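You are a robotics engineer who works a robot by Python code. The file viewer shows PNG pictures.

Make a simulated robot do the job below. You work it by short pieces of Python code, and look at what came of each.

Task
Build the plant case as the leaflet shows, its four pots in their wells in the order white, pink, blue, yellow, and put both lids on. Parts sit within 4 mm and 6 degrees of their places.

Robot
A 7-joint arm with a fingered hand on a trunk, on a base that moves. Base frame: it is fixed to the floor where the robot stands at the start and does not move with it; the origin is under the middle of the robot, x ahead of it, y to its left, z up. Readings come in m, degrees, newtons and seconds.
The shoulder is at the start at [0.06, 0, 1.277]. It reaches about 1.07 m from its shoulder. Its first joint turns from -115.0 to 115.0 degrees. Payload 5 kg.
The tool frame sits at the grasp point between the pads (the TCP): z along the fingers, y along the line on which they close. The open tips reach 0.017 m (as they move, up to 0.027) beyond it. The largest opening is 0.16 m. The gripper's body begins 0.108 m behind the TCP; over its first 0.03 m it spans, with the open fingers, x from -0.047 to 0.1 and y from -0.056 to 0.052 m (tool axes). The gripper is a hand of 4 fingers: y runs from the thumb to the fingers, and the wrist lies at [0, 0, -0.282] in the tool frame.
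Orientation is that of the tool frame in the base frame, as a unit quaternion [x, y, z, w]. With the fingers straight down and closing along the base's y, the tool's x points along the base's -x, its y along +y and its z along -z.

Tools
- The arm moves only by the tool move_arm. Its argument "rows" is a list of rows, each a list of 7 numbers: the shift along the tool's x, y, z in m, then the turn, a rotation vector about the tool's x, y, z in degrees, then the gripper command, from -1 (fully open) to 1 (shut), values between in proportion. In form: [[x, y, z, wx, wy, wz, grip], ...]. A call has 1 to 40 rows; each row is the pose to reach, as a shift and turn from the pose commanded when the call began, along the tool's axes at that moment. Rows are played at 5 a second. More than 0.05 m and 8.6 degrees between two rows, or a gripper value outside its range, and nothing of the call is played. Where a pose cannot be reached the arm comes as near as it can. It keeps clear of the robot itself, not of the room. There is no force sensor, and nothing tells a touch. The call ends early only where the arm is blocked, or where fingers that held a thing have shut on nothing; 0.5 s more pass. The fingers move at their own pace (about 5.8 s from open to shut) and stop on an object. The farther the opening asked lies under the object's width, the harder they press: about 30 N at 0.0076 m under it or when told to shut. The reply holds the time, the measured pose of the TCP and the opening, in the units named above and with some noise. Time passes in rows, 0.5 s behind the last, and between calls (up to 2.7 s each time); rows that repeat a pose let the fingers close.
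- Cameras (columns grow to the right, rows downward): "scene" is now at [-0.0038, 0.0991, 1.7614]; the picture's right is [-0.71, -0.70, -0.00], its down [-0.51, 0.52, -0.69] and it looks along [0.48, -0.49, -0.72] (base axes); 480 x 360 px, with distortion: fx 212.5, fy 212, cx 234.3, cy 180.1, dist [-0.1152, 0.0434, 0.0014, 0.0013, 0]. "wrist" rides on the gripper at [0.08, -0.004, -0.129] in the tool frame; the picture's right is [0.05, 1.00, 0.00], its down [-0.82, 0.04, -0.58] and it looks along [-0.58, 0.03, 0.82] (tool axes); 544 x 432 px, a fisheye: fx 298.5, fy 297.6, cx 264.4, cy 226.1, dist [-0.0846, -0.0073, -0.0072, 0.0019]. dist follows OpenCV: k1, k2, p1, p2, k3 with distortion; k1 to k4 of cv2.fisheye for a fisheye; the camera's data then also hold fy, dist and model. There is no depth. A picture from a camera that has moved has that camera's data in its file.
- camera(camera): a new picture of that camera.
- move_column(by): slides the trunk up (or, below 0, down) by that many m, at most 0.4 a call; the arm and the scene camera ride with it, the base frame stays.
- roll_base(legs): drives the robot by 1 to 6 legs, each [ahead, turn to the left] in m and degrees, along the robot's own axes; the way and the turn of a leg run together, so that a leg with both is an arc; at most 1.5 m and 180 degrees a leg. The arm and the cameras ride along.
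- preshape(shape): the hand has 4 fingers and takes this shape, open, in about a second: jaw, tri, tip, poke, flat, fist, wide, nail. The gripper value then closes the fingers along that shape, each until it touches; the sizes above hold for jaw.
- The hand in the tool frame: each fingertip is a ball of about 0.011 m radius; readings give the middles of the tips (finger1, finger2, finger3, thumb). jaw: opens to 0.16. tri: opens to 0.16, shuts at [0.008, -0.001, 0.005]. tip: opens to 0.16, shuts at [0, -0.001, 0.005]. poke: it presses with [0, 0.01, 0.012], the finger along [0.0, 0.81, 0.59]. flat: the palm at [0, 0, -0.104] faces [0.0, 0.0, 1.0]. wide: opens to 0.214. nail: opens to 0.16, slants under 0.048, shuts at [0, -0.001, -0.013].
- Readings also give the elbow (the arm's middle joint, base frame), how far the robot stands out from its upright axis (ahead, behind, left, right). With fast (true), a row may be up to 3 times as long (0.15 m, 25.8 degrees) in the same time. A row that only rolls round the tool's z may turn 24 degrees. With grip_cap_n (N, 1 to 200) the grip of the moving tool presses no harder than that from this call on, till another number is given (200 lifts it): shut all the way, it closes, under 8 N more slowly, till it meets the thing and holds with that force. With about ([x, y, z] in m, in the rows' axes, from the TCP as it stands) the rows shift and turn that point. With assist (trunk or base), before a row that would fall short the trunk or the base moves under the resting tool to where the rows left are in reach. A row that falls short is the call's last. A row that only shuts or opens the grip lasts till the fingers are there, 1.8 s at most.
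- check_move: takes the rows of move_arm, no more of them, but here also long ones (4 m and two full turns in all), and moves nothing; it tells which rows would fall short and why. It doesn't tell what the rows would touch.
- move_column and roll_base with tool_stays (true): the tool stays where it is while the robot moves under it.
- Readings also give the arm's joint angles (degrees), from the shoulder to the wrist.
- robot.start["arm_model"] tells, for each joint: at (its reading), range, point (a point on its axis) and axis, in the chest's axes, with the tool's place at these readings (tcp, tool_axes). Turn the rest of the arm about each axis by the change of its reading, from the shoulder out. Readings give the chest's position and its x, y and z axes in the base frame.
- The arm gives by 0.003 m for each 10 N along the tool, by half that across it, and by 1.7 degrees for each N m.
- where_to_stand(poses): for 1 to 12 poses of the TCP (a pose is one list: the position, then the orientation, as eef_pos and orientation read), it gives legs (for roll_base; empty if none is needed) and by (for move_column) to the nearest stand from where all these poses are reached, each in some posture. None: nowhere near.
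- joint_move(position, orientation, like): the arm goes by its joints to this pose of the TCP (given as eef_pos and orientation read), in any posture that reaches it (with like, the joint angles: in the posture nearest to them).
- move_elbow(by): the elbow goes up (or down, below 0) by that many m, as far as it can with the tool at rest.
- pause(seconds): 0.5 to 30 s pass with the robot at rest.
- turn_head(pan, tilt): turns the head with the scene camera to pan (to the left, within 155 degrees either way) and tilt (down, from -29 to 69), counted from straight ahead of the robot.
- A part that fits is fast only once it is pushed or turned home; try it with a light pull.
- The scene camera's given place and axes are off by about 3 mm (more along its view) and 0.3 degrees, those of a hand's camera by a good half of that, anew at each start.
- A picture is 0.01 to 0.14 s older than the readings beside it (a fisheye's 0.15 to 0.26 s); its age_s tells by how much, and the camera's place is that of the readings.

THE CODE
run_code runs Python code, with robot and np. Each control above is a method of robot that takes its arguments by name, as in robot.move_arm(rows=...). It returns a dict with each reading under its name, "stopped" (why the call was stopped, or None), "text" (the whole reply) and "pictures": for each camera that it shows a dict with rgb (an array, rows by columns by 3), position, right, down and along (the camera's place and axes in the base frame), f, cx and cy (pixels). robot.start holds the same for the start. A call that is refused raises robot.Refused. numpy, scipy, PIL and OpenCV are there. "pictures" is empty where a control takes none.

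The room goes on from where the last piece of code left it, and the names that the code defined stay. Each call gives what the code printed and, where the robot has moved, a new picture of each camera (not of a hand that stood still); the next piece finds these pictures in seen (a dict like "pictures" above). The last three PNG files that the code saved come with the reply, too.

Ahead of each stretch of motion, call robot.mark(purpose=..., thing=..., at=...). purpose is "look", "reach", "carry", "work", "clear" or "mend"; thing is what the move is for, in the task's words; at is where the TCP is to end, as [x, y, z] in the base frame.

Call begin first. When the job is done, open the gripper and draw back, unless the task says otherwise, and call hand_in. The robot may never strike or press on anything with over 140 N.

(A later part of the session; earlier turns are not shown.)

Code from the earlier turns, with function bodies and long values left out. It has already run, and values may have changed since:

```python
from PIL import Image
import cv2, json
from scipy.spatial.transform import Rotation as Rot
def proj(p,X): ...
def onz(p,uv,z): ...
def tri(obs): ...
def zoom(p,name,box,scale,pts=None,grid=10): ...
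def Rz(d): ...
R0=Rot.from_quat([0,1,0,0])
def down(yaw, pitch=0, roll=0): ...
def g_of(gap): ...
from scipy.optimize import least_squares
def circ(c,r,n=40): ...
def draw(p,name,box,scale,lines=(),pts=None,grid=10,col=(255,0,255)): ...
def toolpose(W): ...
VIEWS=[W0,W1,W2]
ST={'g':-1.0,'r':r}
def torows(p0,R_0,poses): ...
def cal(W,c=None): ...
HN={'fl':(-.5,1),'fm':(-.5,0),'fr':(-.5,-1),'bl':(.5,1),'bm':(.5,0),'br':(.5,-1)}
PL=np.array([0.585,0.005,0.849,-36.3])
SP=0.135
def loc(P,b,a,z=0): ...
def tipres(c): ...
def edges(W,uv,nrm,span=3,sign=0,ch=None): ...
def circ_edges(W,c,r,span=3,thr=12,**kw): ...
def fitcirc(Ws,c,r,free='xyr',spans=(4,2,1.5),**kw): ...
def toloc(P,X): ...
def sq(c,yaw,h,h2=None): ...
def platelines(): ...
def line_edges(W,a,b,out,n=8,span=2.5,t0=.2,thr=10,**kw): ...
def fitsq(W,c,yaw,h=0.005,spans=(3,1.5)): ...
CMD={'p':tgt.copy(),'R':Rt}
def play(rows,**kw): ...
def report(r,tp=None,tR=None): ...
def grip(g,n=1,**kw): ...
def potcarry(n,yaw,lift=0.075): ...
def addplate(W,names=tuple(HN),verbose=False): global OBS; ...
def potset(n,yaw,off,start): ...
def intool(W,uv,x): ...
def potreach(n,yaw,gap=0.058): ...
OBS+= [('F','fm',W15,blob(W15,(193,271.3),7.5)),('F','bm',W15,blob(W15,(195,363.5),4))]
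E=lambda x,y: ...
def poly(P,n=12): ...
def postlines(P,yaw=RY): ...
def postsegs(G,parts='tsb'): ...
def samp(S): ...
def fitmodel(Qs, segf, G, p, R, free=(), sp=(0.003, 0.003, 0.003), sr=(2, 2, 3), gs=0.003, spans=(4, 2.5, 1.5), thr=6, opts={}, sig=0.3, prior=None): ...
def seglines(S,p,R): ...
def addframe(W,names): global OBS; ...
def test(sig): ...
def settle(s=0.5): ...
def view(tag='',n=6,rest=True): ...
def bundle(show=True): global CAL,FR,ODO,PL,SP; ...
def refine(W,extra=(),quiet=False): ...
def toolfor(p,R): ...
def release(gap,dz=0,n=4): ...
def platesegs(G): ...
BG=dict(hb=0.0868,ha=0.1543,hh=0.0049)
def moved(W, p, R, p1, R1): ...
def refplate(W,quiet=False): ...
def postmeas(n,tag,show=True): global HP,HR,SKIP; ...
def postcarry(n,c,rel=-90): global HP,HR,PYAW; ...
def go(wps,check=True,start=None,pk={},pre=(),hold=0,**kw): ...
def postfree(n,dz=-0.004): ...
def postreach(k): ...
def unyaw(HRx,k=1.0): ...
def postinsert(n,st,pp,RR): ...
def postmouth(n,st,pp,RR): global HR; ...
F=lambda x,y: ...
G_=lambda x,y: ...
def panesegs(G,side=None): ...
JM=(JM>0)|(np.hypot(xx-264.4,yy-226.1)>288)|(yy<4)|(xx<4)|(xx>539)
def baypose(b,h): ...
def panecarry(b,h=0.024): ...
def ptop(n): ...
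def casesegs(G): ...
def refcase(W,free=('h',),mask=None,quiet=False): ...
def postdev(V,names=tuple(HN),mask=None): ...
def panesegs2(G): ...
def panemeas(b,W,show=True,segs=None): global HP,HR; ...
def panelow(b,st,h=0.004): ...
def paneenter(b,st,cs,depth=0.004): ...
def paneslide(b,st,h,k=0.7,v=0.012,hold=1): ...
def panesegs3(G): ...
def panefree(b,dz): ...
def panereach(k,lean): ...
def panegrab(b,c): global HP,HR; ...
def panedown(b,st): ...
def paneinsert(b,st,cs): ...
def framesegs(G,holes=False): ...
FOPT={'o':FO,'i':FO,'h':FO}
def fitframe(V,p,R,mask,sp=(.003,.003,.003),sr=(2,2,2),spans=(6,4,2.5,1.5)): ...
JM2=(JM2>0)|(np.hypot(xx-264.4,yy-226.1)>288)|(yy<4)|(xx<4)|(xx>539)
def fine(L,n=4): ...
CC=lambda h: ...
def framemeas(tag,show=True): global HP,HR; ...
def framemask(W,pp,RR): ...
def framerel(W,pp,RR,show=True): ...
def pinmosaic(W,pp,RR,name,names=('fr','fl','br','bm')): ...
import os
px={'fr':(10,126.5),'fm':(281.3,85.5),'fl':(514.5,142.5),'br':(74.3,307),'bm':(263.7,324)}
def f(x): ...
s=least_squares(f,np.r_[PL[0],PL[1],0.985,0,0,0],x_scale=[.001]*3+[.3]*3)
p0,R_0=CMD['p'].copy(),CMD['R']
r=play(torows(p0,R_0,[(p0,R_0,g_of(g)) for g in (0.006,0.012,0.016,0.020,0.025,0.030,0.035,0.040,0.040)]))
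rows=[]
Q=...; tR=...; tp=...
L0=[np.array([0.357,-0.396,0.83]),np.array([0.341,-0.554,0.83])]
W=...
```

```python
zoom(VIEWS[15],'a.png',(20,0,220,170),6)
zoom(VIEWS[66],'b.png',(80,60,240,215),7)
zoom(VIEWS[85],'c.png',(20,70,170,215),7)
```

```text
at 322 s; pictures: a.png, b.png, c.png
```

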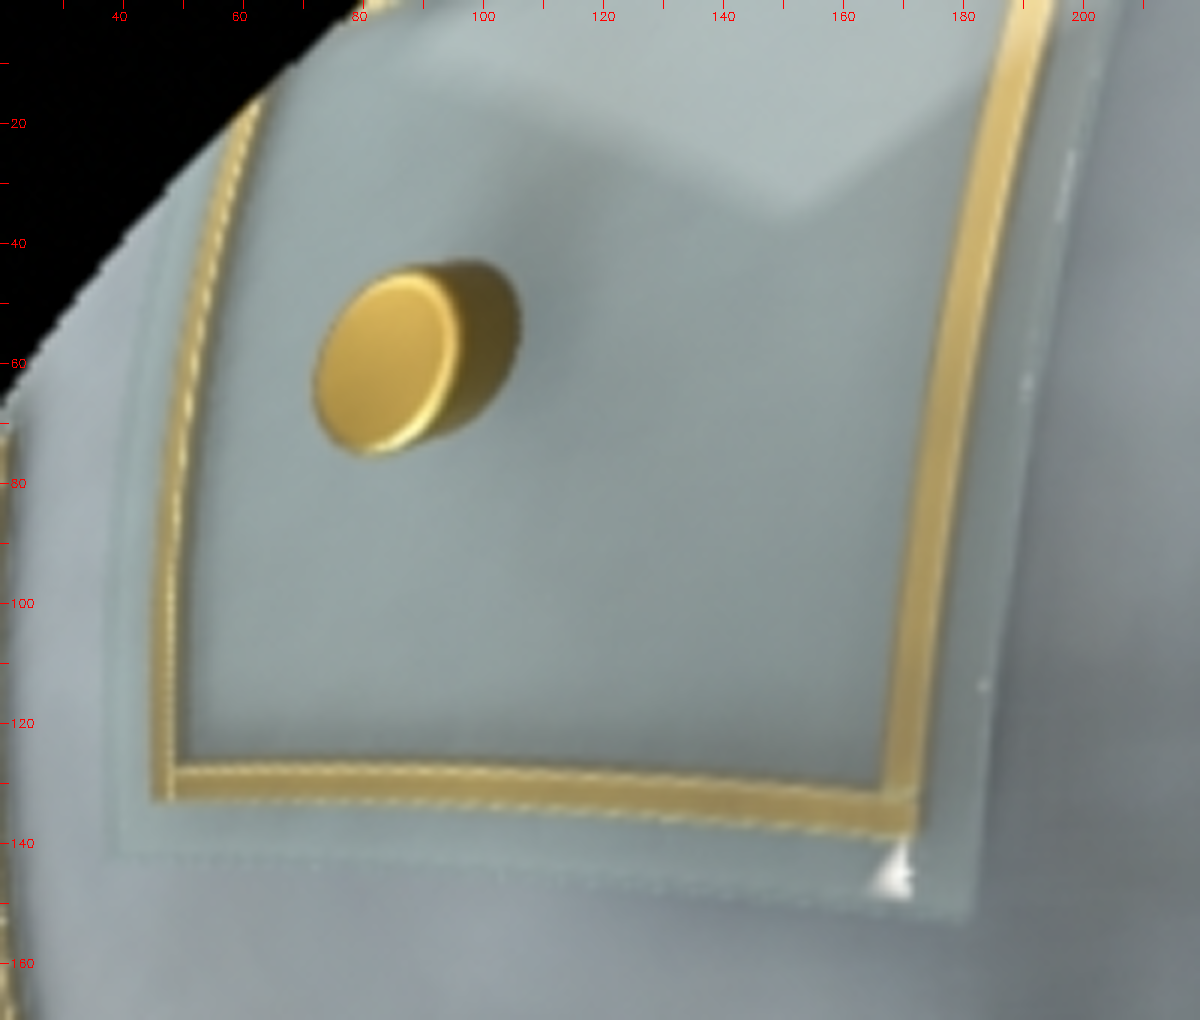

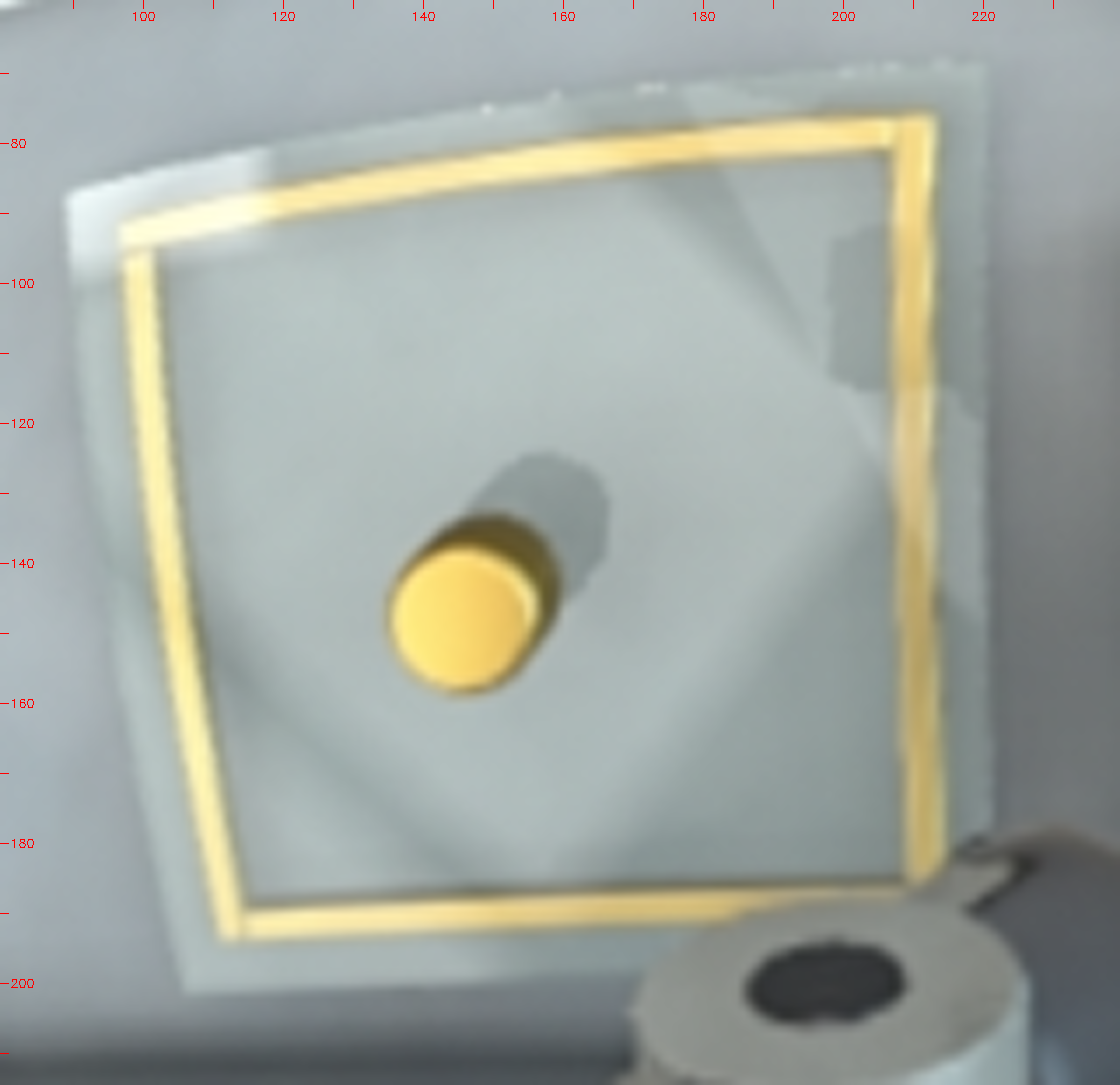

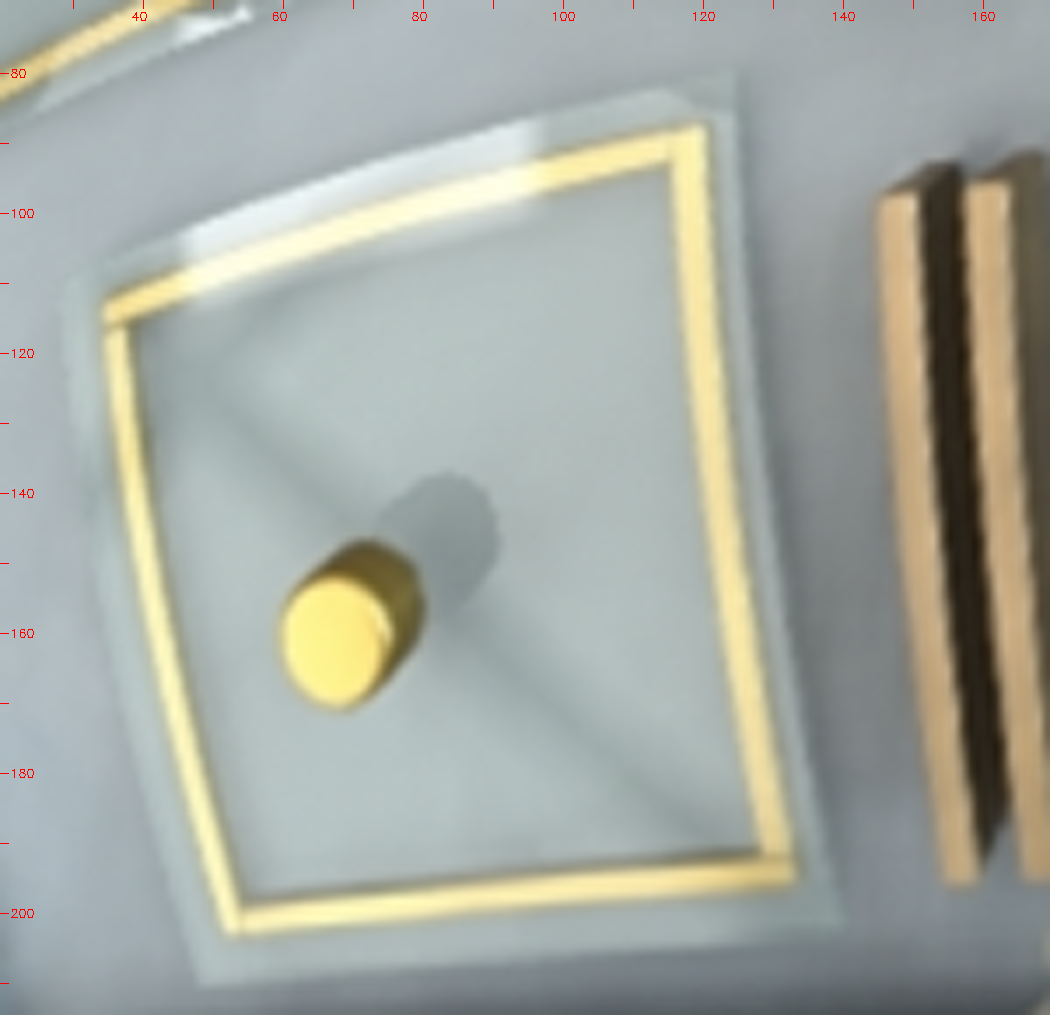

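```python
print(FOPT)
A,B=cal(VIEWS[66]),cal(VIEWS[85])
for nm,a,b in [('lip1',(96.3,91.5),(34.7,112.8)),('lip2',(213,75.8),(120.3,87)),('lip3',(111.2,193.8),(52,203)),('knob',(145.7,148),(67.7,161.3)),('gl1',(88.7,87.3),(28.7,109.3)),('gl2',(220.5,68.5),(125.3,79)),('gl3',(106,201.5),(48.5,210.5))]:
    print(nm,*tri([(A,a),(B,b)]))
for z in (0.8275,):
    P_=onz(B,[(34.7,112.8),(120.3,87),(133.3,195.7),(52,203)],z);print(P_,P_.mean(0));d=np.roll(P_,-1,0)-P_;print(np.linalg.norm(d,axis=1),np.degrees(np.arctan2(d[:,1],d[:,0])))
    P_=onz(cal(VIEWS[15]),[(44.7,133),(172,139.3),(195.3,1)],z);print(P_);d=np.diff(P_,axis=0);print(np.linalg.norm(d,axis=1),np.degrees(np.arctan2(d[:,1],d[:,0])))
P_=onz(B,[(28.7,109.3),(125.3,79),(140.5,202),(48.5,210.5)],0.8305);d=np.roll(P_,-1,0)-P_;print(np.linalg.norm(d,axis=1))
```

```text
{'o': {'sign': -1, 'ch': [0.7, 0.6, -0.4]}, 'i': {'sign': -1, 'ch': [0.7, 0.6, -0.4]}, 'h': {'sign': -1, 'ch': [0.7, 0.6, -0.4]}}
lip1 [ 0.3145 -0.4834  0.8282] [array([ 0. , -1.1]), array([0., 1.])]
lip2 [ 0.4164 -0.5256  0.832 ] [array([ 0.1, -1.5]), array([0. , 1.4])]
lip3 [ 0.2779 -0.5816  0.8352] [array([ 0. , -1.3]), array([0. , 1.2])]
knob [ 0.3462 -0.5541  0.8557] [array([ 0. , -1.3]), array([0. , 1.1])]
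gl1 [ 0.3116 -0.4748  0.8327] [array([ 0. , -1.5]), array([0. , 1.3])]
gl2 [ 0.4246 -0.522   0.8349] [array([ 0.1, -1.6]), array([-0. ,  1.6])]
gl3 [ 0.2694 -0.5853  0.8389] [array([ 0. , -1.1]), array([0., 1.])]
[[ 0.3145 -0.4823  0.8275]
 [ 0.4152 -0.5242  0.8275]
 [ 0.3718 -0.6244  0.8275]
 [ 0.2714 -0.5819  0.8275]] [ 0.3432 -0.5532  0.8275]
[0.109  0.1092 0.1091 0.1085] [ -22.611  -113.3842  157.043    66.5892]
[[ 0.383  -0.4674  0.8275]
 [ 0.4276 -0.3702  0.8275]
 [ 0.3488 -0.3335  0.8275]]
[0.1069 0.087 ] [ 65.3605 155.0165]
[0.1226 0.1219 0.124  0.1232]
at 322 s; pictures: none, as the robot has not moved
```

```python
LG=dict(ho=0.054,hi=0.050)
def lidsegs(G):
    S=[]
    for k in range(4):
        R=Rz(90*k).as_matrix()
        S.append((R@[G['ho'],-G['ho'],0],R@[G['ho'],G['ho'],0],R@[1,0,0],24,.05,'o'))
        S.append((R@[G['hi'],-G['hi'],0],R@[G['hi'],G['hi'],0],R@[-1,0,0],24,.05,'i'))
    return S
LOPT={k:dict(sign=-1,ch=[0.7,0.2,-0.7]) for k in 'oi'}
RV={}
for i in (3,4,5,12,15,65,66,67,78,85,92):
    n=len([o for o in OBS if o[2] is VIEWS[i]]);print(i,n,end=' ');RV[i]=refine(VIEWS[i])
LID=[None,None]
p,R,G,info=fitmodel([cal(RV[i]) for i in (66,78,85,92)],lidsegs,LG,[0.3432,-0.5532,0.8275],Rz(-23.1),free=('ho','hi'),sr=(.1,.1,2),opts=LOPT,spans=(3,2,1.5),thr=10)
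print(p,R.as_rotvec(degrees=True),G,info);LID[1]=(p,R);LG=G
c=np.array([0.4276,-0.3702,0.8275])-Rz(-24.8).apply([0.054,0.054,0])
p,R,G,info=fitmodel([cal(RV[i]) for i in (15,4,12)],lidsegs,LG,c,Rz(-24.8),sr=(.1,.1,2),opts=LOPT,spans=(3,2,1.5),thr=10)
print(p,R.as_rotvec(degrees=True),G,info);LID[0]=(p,R)
def lidlines(p,R,kh=0.021,kr=0.0095): return fine(seglines(lidsegs(LG),p,R))+[p+R.apply(circ([0,0,z],kr)) for z in (0.003,kh)]
draw(cal(RV[15]),'a.png',(20,0,220,170),6,lidlines(*LID[0]))
draw(cal(RV[85]),'b.png',(20,70,170,215),7,lidlines(*LID[1]))
draw(cal(RV[4]),'c.png',(0,110,110,240),8,lidlines(*LID[0]))
```

```text
3 5 refine [-1.12  0.64  3.05 -0.12  0.01 -0.01] res 0.10
4 2 refine [-0.58 -0.23  0.08 -0.05 -0.01  0.04] res 0.02
5 0 12 3 refine [-1.89  0.62  4.14 -0.01  0.05 -0.01] res 0.03
15 2 refine [ 1.31  2.19  3.3   0.03 -0.05  0.03] res 0.04
65 2 refine [ 0.51  0.52  0.65  0.02 -0.04 -0.01] res 0.07
66 2 refine [-0.93  1.17  0.04  0.04  0.03 -0.02] res 0.08
67 2 refine [-0.8  -0.19  0.28 -0.01  0.02 -0.05] res 0.13
78 2 refine [-1.01  0.94  0.74  0.03  0.03 -0.01] res 0.10
85 2 refine [-0.65 -1.25 -0.02 -0.04  0.02 -0.01] res 0.06
92 2 refine [-0.57 -0.2  -0.04 -0.01  0.02 -0.05] res 0.12
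[ 0.3424 -0.5545  0.8279] [ -0.1261   0.1701 -22.9462] {'ho': np.float64(0.05458200171582321), 'hi': np.float64(0.05002890294945727)} {'i': (384, -0.02, 0.14), 'o': (377, -0.02, 0.14), 'sd': array([0.07, 0.05, 0.13, 0.06, 0.05, 0.03, 0.04, 0.04])}
[ 0.3576 -0.3956  0.8272] [  0.0477   0.0051 -24.7244] {'ho': np.float64(0.05458200171582321), 'hi': np.float64(0.05002890294945727)} {'i': (231, -0.01, 0.23), 'o': (221, -0.13, 0.23), 'sd': array([0.03, 0.05, 0.05, 0.03, 0.05, 0.04])}
at 322 s; pictures: a.png, b.png, c.png
```

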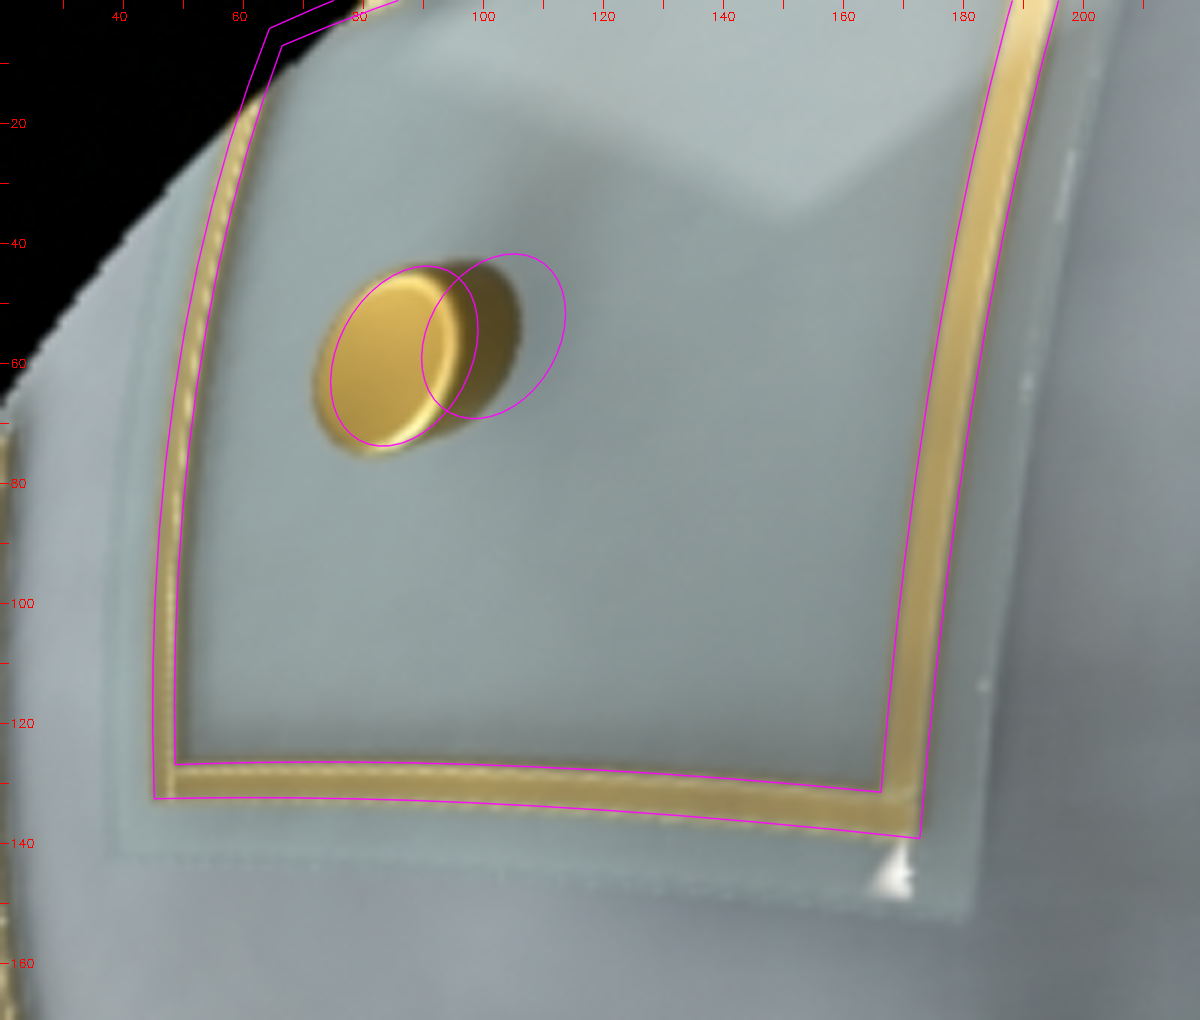

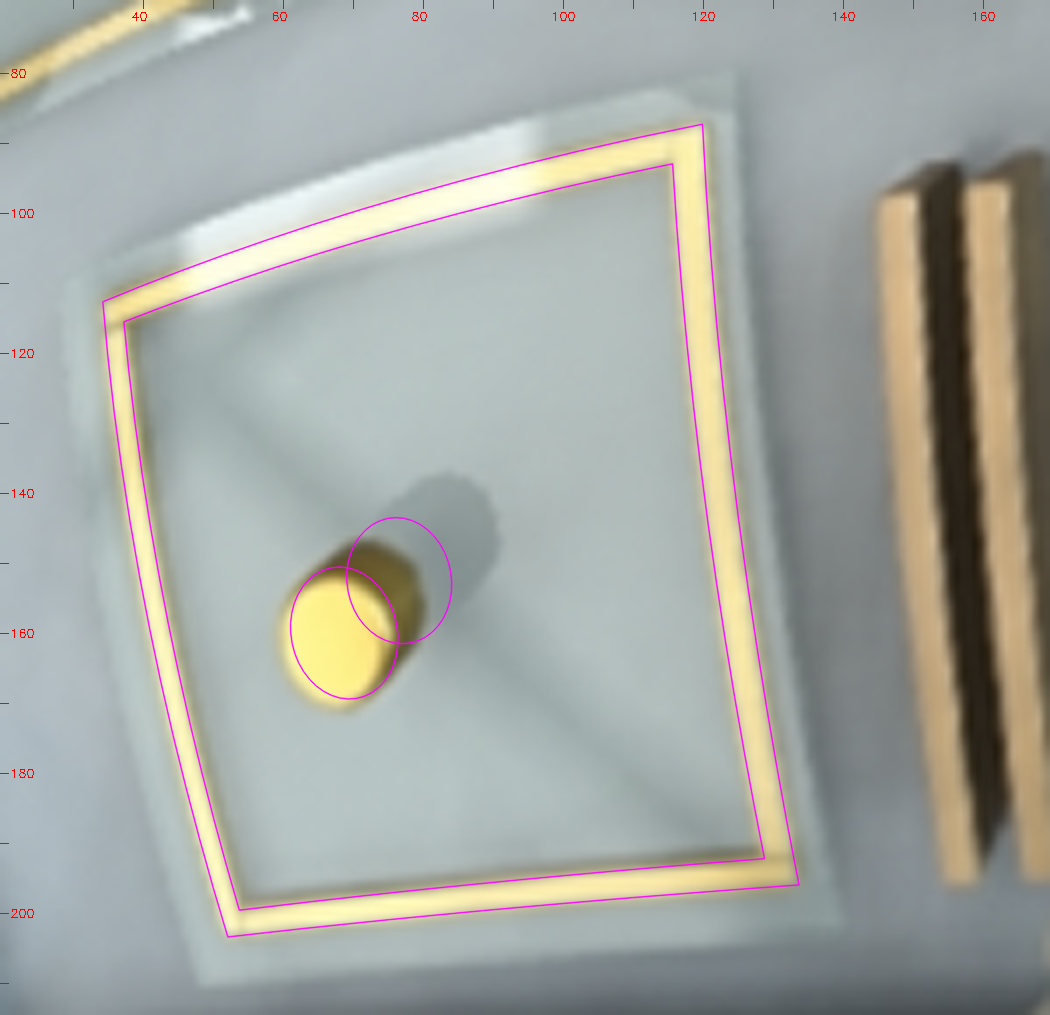

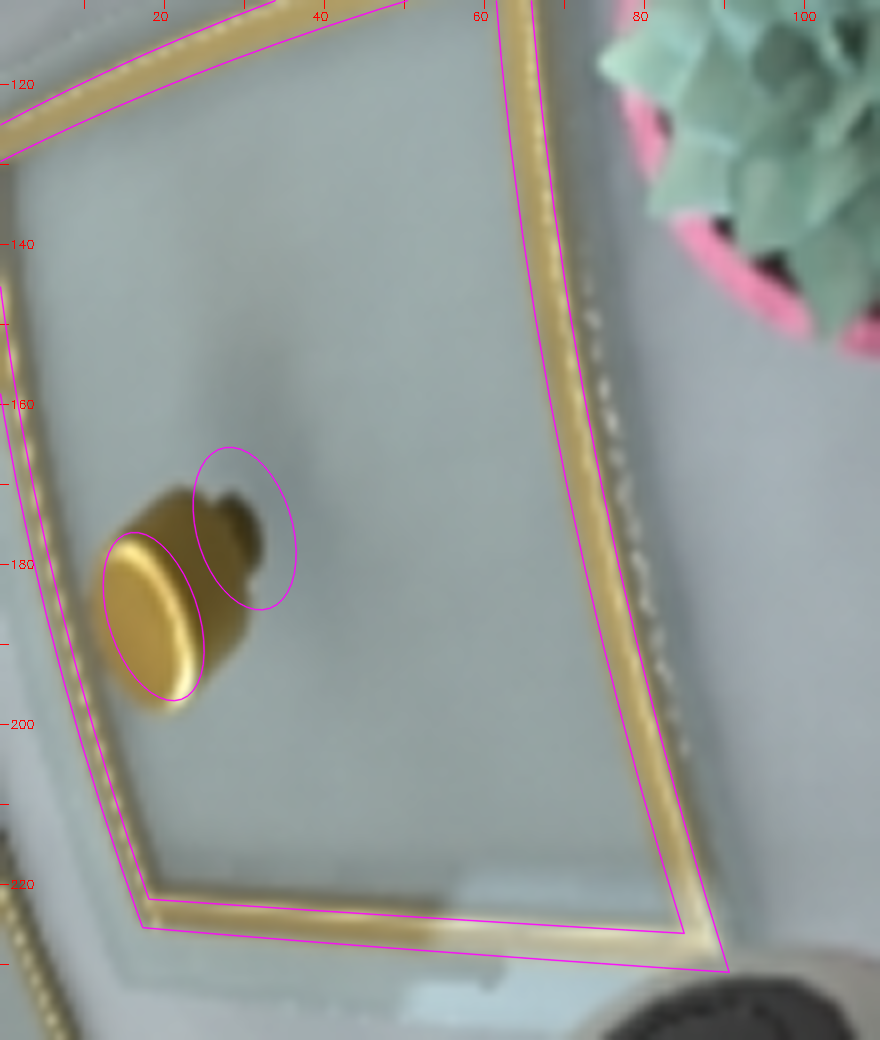

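```python
PC=np.array([0,-0.0005,0.0045]);KZ=0.0168
def lidlines(p,R,kh=0.0235,kr=0.0093): return fine(seglines(lidsegs(LG),p,R))+[p+R.apply(circ([0,0,z],kr)) for z in (0.011,kh)]
def lidyaw(R): return R.as_rotvec(degrees=True)[2]
def lidgrasp(p,R):
    Rg=down(lidyaw(R),0,2.7);return p+[0,0,KZ]-Rg.apply(PC),Rg
pg,Rg=lidgrasp(np.r_[LID[0][0][:2],0.8277],LID[0][1])
p0=CMD['p'].copy();up=p0+[0.001,0,0.062]
robot.mark(purpose='reach',thing='first lid',at=list(map(float,pg)))
d=pg-up;d[2]=0;d/=np.linalg.norm(d)
m=up+d*0.22+[0,0,0.005]
go([dict(p=up,R=CMD['R'],g=g_of(0.04),v=0.10,b=0.012),dict(p=m,R=down(-30,0,3),g=g_of(0.04),v=0.22,b=0.06),dict(p=pg+[0,0,0.05],R=Rg,g=g_of(0.04),v=0.22,b=0.025),dict(p=pg+[0,0,0.005],R=Rg,g=g_of(0.04),v=0.08)],hold=2)
W=view('at lid1');Q=cal(W);Q['mask']=JM|JM2
p,R,G,info=fitmodel([Q],lidsegs,LG,*LID[0],sr=(.15,.15,1),opts=LOPT,spans=(6,4,2,1.5),thr=10)
print(p,R.as_rotvec(degrees=True),info);tp,tR=toolpose(W);print('knob in tool',tR.inv().apply(p+[0,0,KZ]-tp))
draw(Q,'a.png',(120,60,420,310),4,lidlines(p,R))
```

```text
Traceback (most recent call last):
  File "code123", line 11, in <module>
    go([dict(p=up,R=CMD['R'],g=g_of(0.04),v=0.10,b=0.012),dict(p=m,R=down(-30,0,3),g=g_of(0.04),v=0.22,b=0.06),dict(p=pg+[0,0,0.05],R=Rg,g=g_of(0.04),v=0.22,b=0.025),dict(p=pg+[0,0,0.005],R=Rg,g=g_of(0.04),v=0.08)],hold=2)
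    ~~^^^^^^^^^^^^^^^^^^^^^^^^^^^^^^^^^^^^^^^^^^^^^^^^^^^^^^^^^^^^^^^^^^^^^^^^^^^^^^^^^^^^^^^^^^^^^^^^^^^^^^^^^^^^^^^^^^^^^^^^^^^^^^^^^^^^^^^^^^^^^^^^^^^^^^^^^^^^^^^^^^^^^^^^^^^^^^^^^^^^^^^^^^^^^^^^^^^^^^^^^^^^^^^^^^^^^^^^
  File "code59", line 12, in go
    r=play(torows(p0,R_0,part),**kw);p0,R_0,_=part[-1]
  File "code28", line 4, in play
    r=robot.move_arm(rows=rows,**kw);l=rows[-1]
Refused: row 5 steps farther than a row can; nothing moved
at 322 s; pictures: scene, wrist
```

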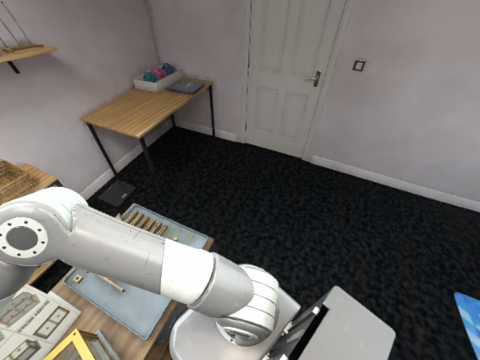

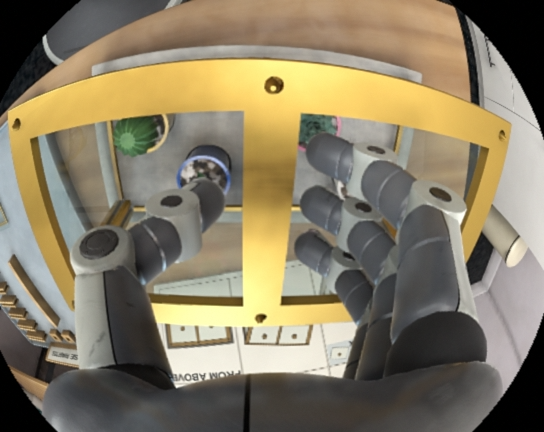

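```python
robot.mark(purpose='reach',thing='first lid',at=list(map(float,pg)))
go([dict(p=up,R=CMD['R'],g=g_of(0.04),v=0.02,b=0.015),dict(p=m,R=down(-30,0,3),v=0.045,b=0.06),dict(p=pg+[0,0,0.05],R=Rg,v=0.045,b=0.022),dict(p=pg+[0,0,0.005],R=Rg,v=0.015)],hold=2)
W=view('at lid1');Q=cal(W);Q['mask']=JM|JM2
p,R,G,info=fitmodel([Q],lidsegs,LG,*LID[0],sr=(.15,.15,1),opts=LOPT,spans=(6,4,2,1.5),thr=10)
print(p,R.as_rotvec(degrees=True),info);tp,tR=toolpose(W);print('knob in tool',tR.inv().apply(p+[0,0,KZ]-tp))
draw(Q,'a.png',(120,60,420,310),4,lidlines(p,R))
```

```text
t 326.5 tcp [ 0.3579 -0.3953  0.8564] gap 0.0407 cam-cmd [0.1 0.  2.4] eef-cmd [ 0.4 -0.7  1.7] deg [-0.01  0.01 -0.  ] J [ 17.  50.  28. 128. -78.  22. -41.] chest z 1.2778 
[ 0.3582 -0.3962  0.8279] [ -0.0119  -0.2278 -24.7897] {'i': (40, 0.23, 0.26), 'o': (41, 0.23, 0.27), 'sd': array([0.05, 0.07, 0.15, 0.15, 0.1 , 0.07])}
knob in tool [-0.0006 -0.0012  0.0117]
at 327 s; pictures: scene, wrist, a.png
```

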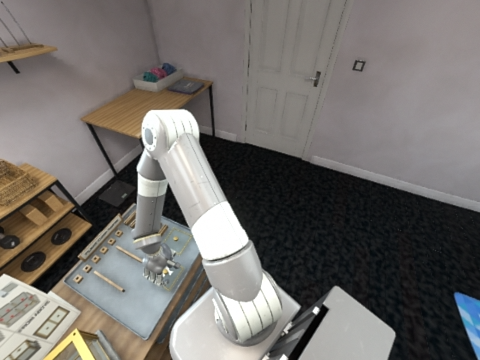

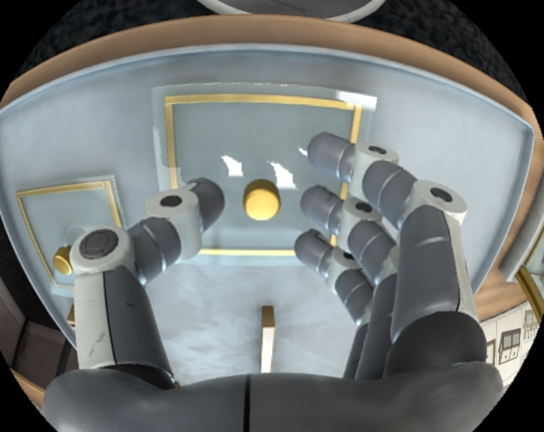

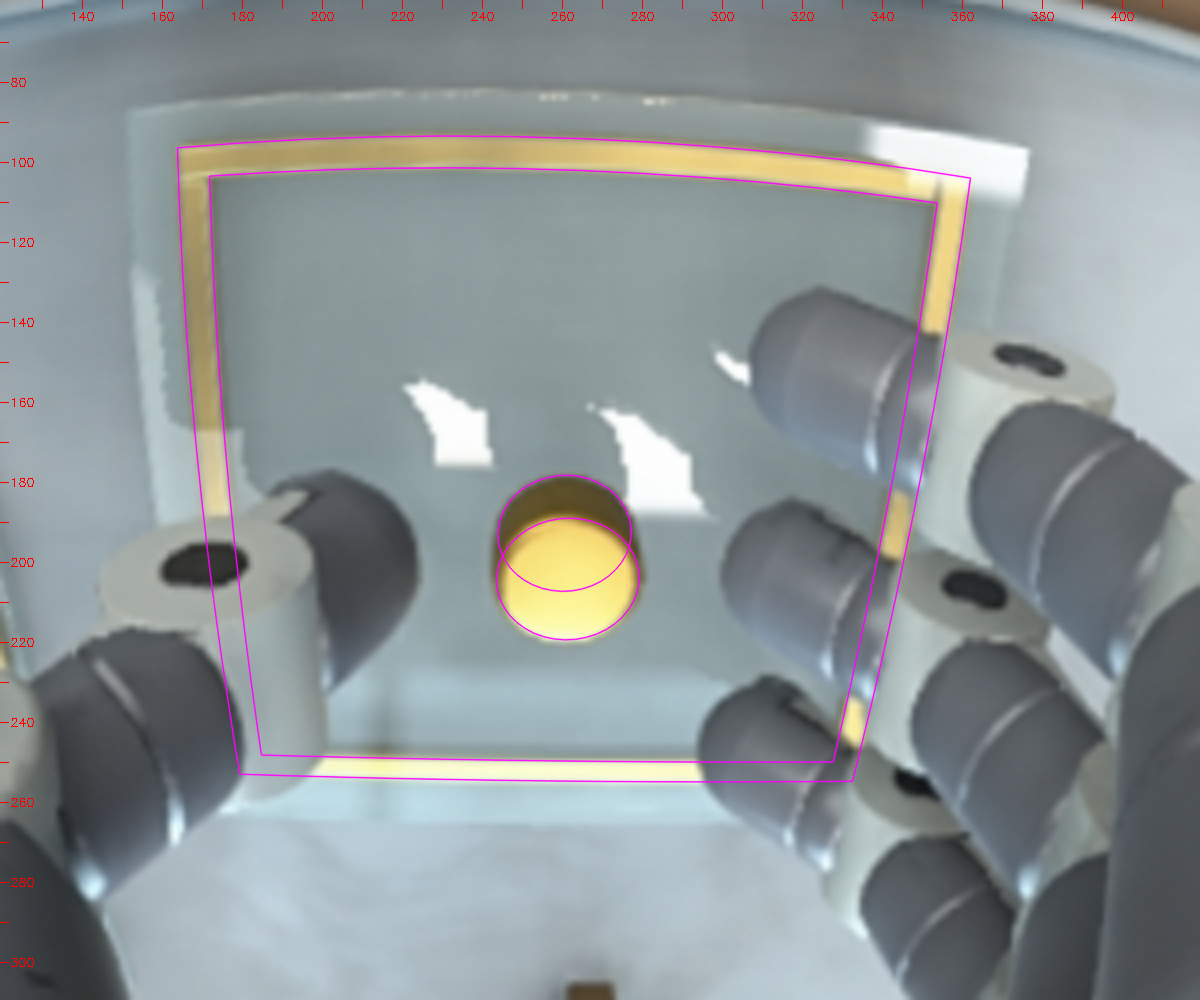

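```python
LID[0]=(p,R)
dlt=tR.apply([-0.0005,-0.0003,0.0063]);p1=CMD['p']+dlt;p0,R_0=CMD['p'].copy(),CMD['R']
r=play(torows(p0,R_0,[(p0+dlt*0.6,R_0,g_of(0.035)),(p1,R_0,g_of(0.03)),(p1,R_0,1.0),(p1,R_0,1.0)]),grip_cap_n=15);report(r);print(r['fingertips'])
W=view('lid1 gripped');Q=cal(W);Q['mask']=JM|JM2
p,R,G,info=fitmodel([Q],lidsegs,LG,*LID[0],sr=(1,1,1),opts=LOPT,spans=(6,4,2,1.5),thr=10)
print(p,R.as_rotvec(degrees=True),info);tp,tR=toolpose(W);print('knob in tool',tR.inv().apply(p+R.apply([0,0,KZ])-tp))
draw(Q,'a.png',(120,60,420,310),4,lidlines(p,R))
```

```text
t 329.4 tcp [ 0.358  -0.3977  0.8509] gap 0.0118 cam-cmd [-0.2 -2.1  3.2] eef-cmd [ 1.1 -2.9  3.4] deg [-0.22 -0.04  0.09] J [ 16.  50.  27. 128. -79.  22. -40.] chest z 1.2782 
[[0.0299, 0.0027, 0.0029], [-0.0003, 0.0185, 0.0058], [-0.03, -0.0008, 0.0038], [0.0012, -0.0195, 0.0022]]
[ 0.3579 -0.397   0.8274] [  0.7326  -0.8822 -24.6101] {'i': (38, 0.3, 0.31), 'o': (38, 0.18, 0.22), 'sd': array([0.05, 0.18, 0.14, 0.78, 0.19, 0.14])}
knob in tool [0.0006 0.0001 0.0067]
at 329 s; pictures: scene, wrist, a.png
```

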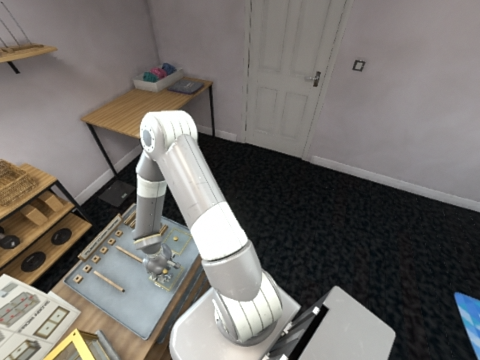

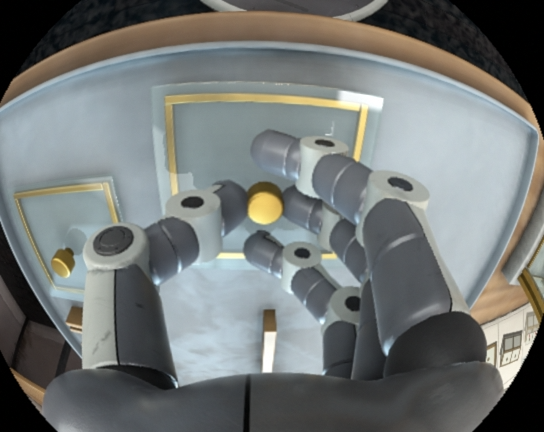

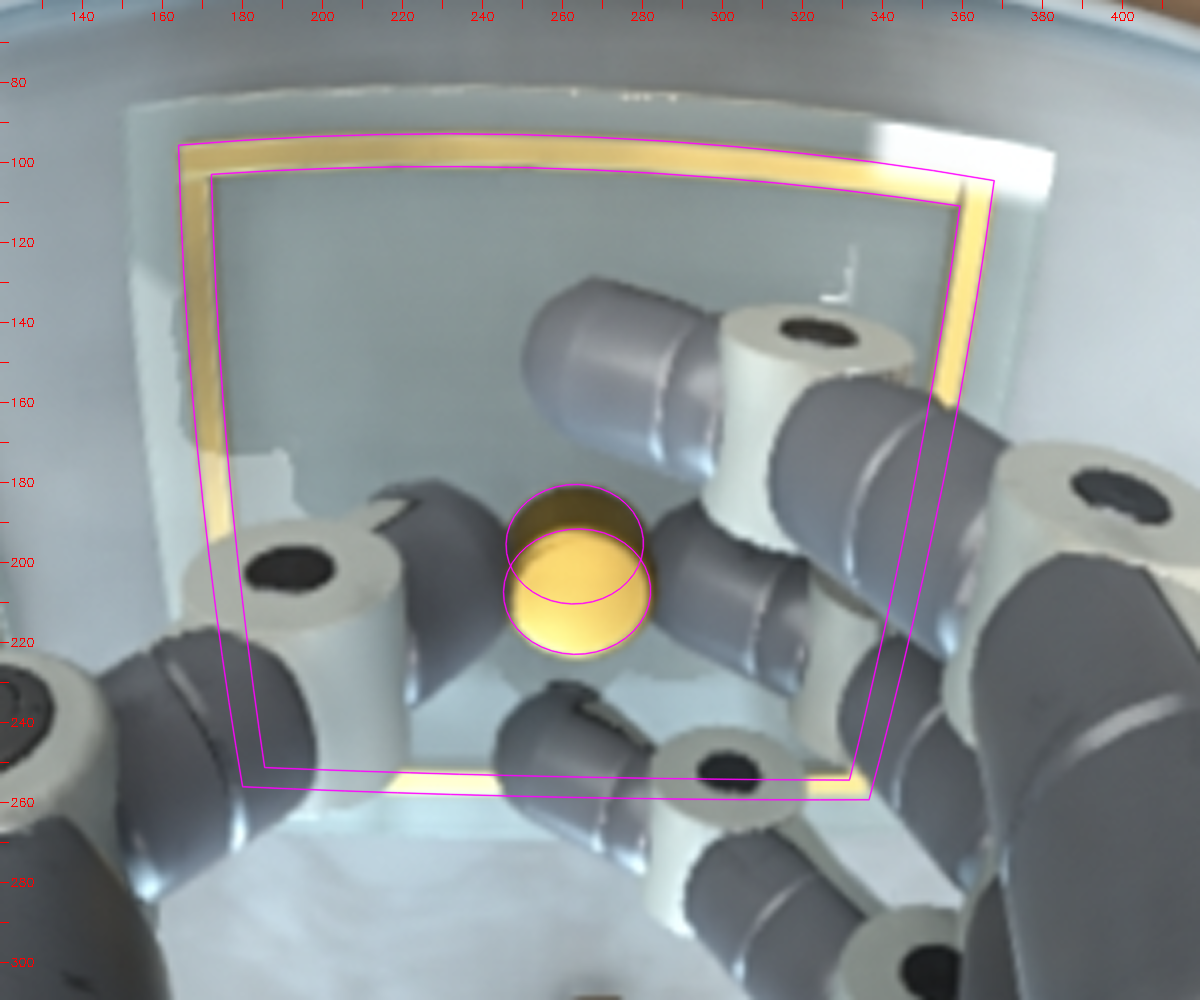

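```python
def mk(polys,d=5):
    M=np.zeros((432,544),np.uint8)
    for P_ in polys: cv2.fillPoly(M,[np.array(P_,np.int32)],1)
    return cv2.dilate(M,np.ones((d,d),np.uint8))>0
LM=mk([[(163,203),(172,192),(190,188),(208,187),(228,178),(247,190),(247,215),(222,238),(222,255),(200,263),(180,262),(150,290),(170,400),(80,400),(82,235),(130,220),(163,215)],
 [(249,150),(255,134),(268,127),(300,137),(330,136),(349,147),(350,158),(372,171),(420,172),(500,400),(330,400),(325,300),(283,270),(250,262),(243,245),(262,229),(284,240),(318,241),(312,233),(283,216),(283,195),(295,182),(258,170)]])
def fitlid(W,p,R,mask=None,sp=(.003,.003,.003),sr=(3,3,3),spans=(7,4,2,1.5)):
    Q=cal(W);Q['mask']=LM if mask is None else mask
    return fitmodel([Q],lambda G:[(a,b,o,n*2,t,k) for a,b,o,n,t,k in lidsegs(G)],LG,p,R,sp=sp,sr=sr,opts=LOPT,spans=spans,thr=10)
p,R,G,info=fitlid(W,p,R);print(p,R.as_rotvec(degrees=True),info)
HP=tR.inv().apply(p-tp);HR=tR.inv()*R;print(HP,(R0.inv()*HR).as_rotvec(degrees=True))
ZT=0.134
def lidgoal(s,h=0): return loc(PL,0.0001,s*0.0675+0.001,ZT+h),Rz(PL[3]-0.1)
ph,Rh=toolfor(*lidgoal(1,0.018));pe,_=toolfor(*lidgoal(1));print(ph,pe)
robot.mark(purpose='carry',thing='first lid',at=list(map(float,pe)))
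p0=CMD['p'].copy();d=ph-p0;d[2]=0;d/=np.linalg.norm(d)
m=p0+d*0.17;m[2]=1.045
go([dict(p=p0+[0,0,0.04],R=CMD['R'],g=1.0,v=0.015,b=0.02),dict(p=m,R=Rz(-5)*CMD['R'],v=0.04,b=0.06),dict(p=np.r_[ph[:2],1.05],R=Rh,v=0.04,b=0.03),dict(p=ph,R=Rh,v=0.015)],hold=3,pk=dict(acc=0.008))
W=view('lid1 hover');tp,tR=toolpose(W);print(ST['r']['fingertips'])
p,R,G,info=fitlid(W,tp+tR.apply(HP),tR*HR);print(p,R.as_rotvec(degrees=True),info)
draw(cal(W),'a.png',(120,50,420,310),4,lidlines(p,R))
```

```text
[ 0.3578 -0.3972  0.8274] [  1.8559  -1.2823 -24.4246] {'i': (91, 0.3, 0.37), 'o': (89, 0.2, 0.23), 'sd': array([0.03, 0.17, 0.09, 0.72, 0.16, 0.12])}
[ 0.0004 -0.0007  0.0235] [-0.4459 -0.7224  0.2244]
[0.6273 0.0609 1.0215] [0.6273 0.0609 1.0035]
t 334.7 tcp [0.6252 0.0612 1.0225] gap 0.0056 cam-cmd [-2.1  0.3  1. ] eef-cmd [-0.3 -1.6  0.9] deg [-0.02  0.24 -0.03] J [-39.  56.  45.  81. -60.  71. -25.] chest z 1.2774 
[[0.0303, -0.0016, 0.0028], [0.0006, 0.0186, 0.0079], [-0.0291, -0.0037, 0.0035], [0.0003, -0.0186, 0.0034]]
[0.6238 0.0606 0.9976] [ -1.4537   1.1206 -36.5657] {'i': (78, 0.55, 0.55), 'o': (49, 0.22, 0.22), 'sd': array([0.05, 0.26, 0.14, 1.38, 0.32, 0.22])}
at 335 s; pictures: scene, wrist, a.png
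```

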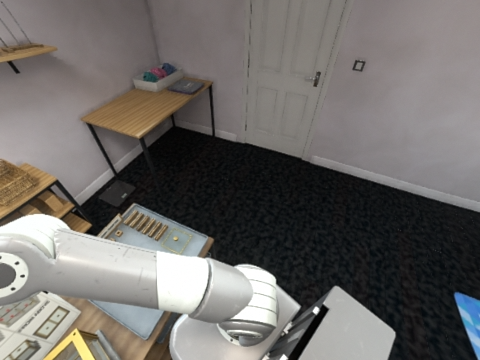

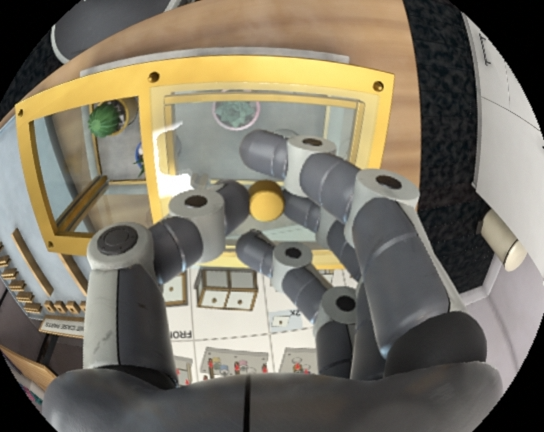

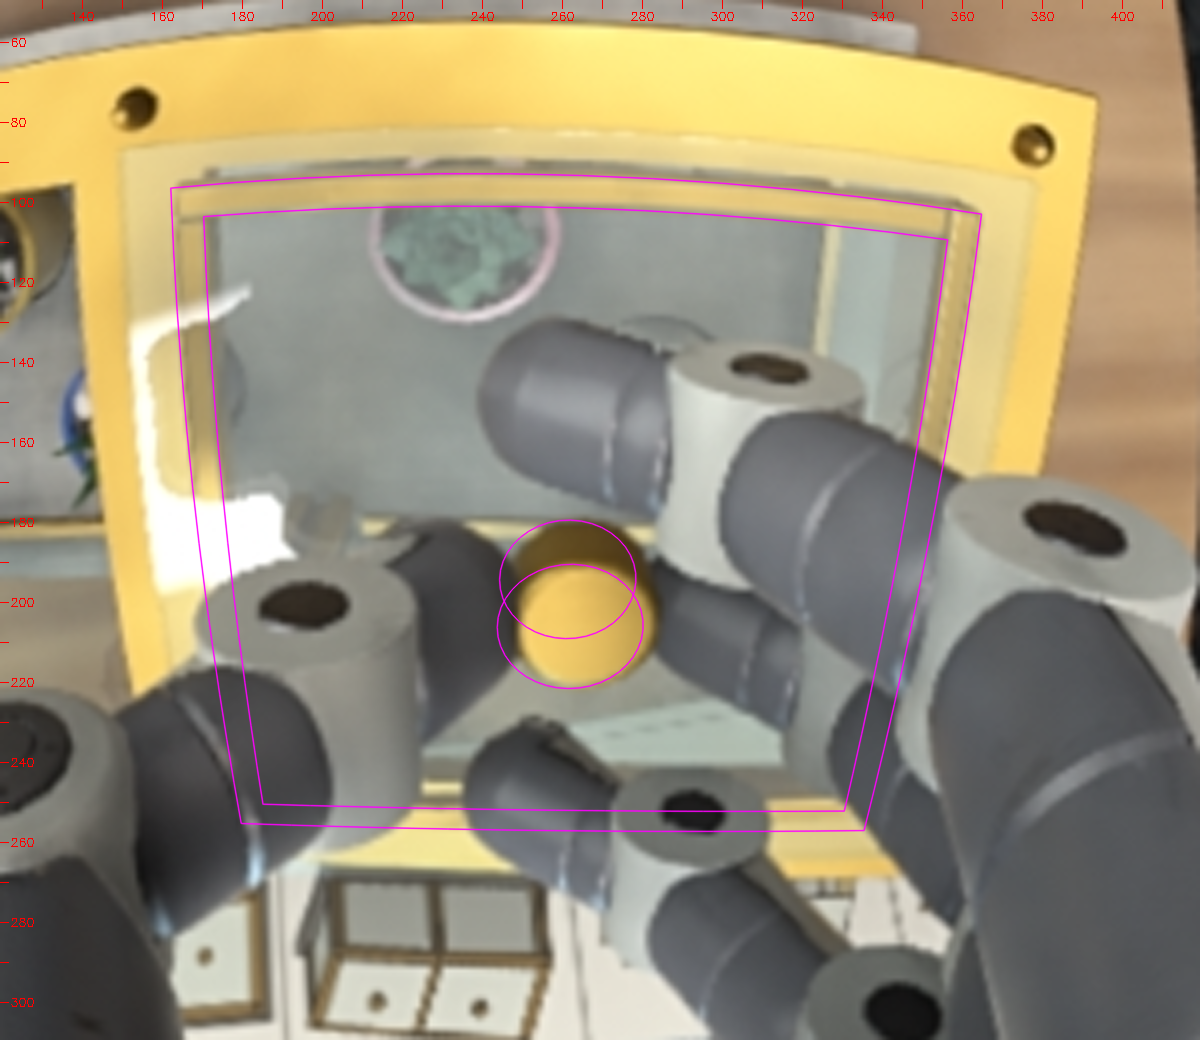

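```python
W=view('lid1 hover2',n=10);W0=[v for v in VIEWS if v.get('tag')=='at lid1'][0]
def crops(Ws,boxes,name,scale=12,lines=None):
    rows=[]
    for j,V in enumerate(Ws):
        t=[]
        for b in boxes:
            draw(cal(V),'t.png',b,scale,lines[j] if lines else (),grid=5);t.append(np.array(Image.open('t.png')))
        rows.append(np.hstack(t))
    os.remove('t.png');Image.fromarray(np.vstack(rows)).save(name)
BX=[(145,78,185,118),(348,86,388,126),(222,236,262,276)]
crops([W0,W],BX,'a.png');crops([W0,W],[(235,172,295,232)],'b.png',9)
```

```text
at 335 s; pictures: a.png, b.png
```

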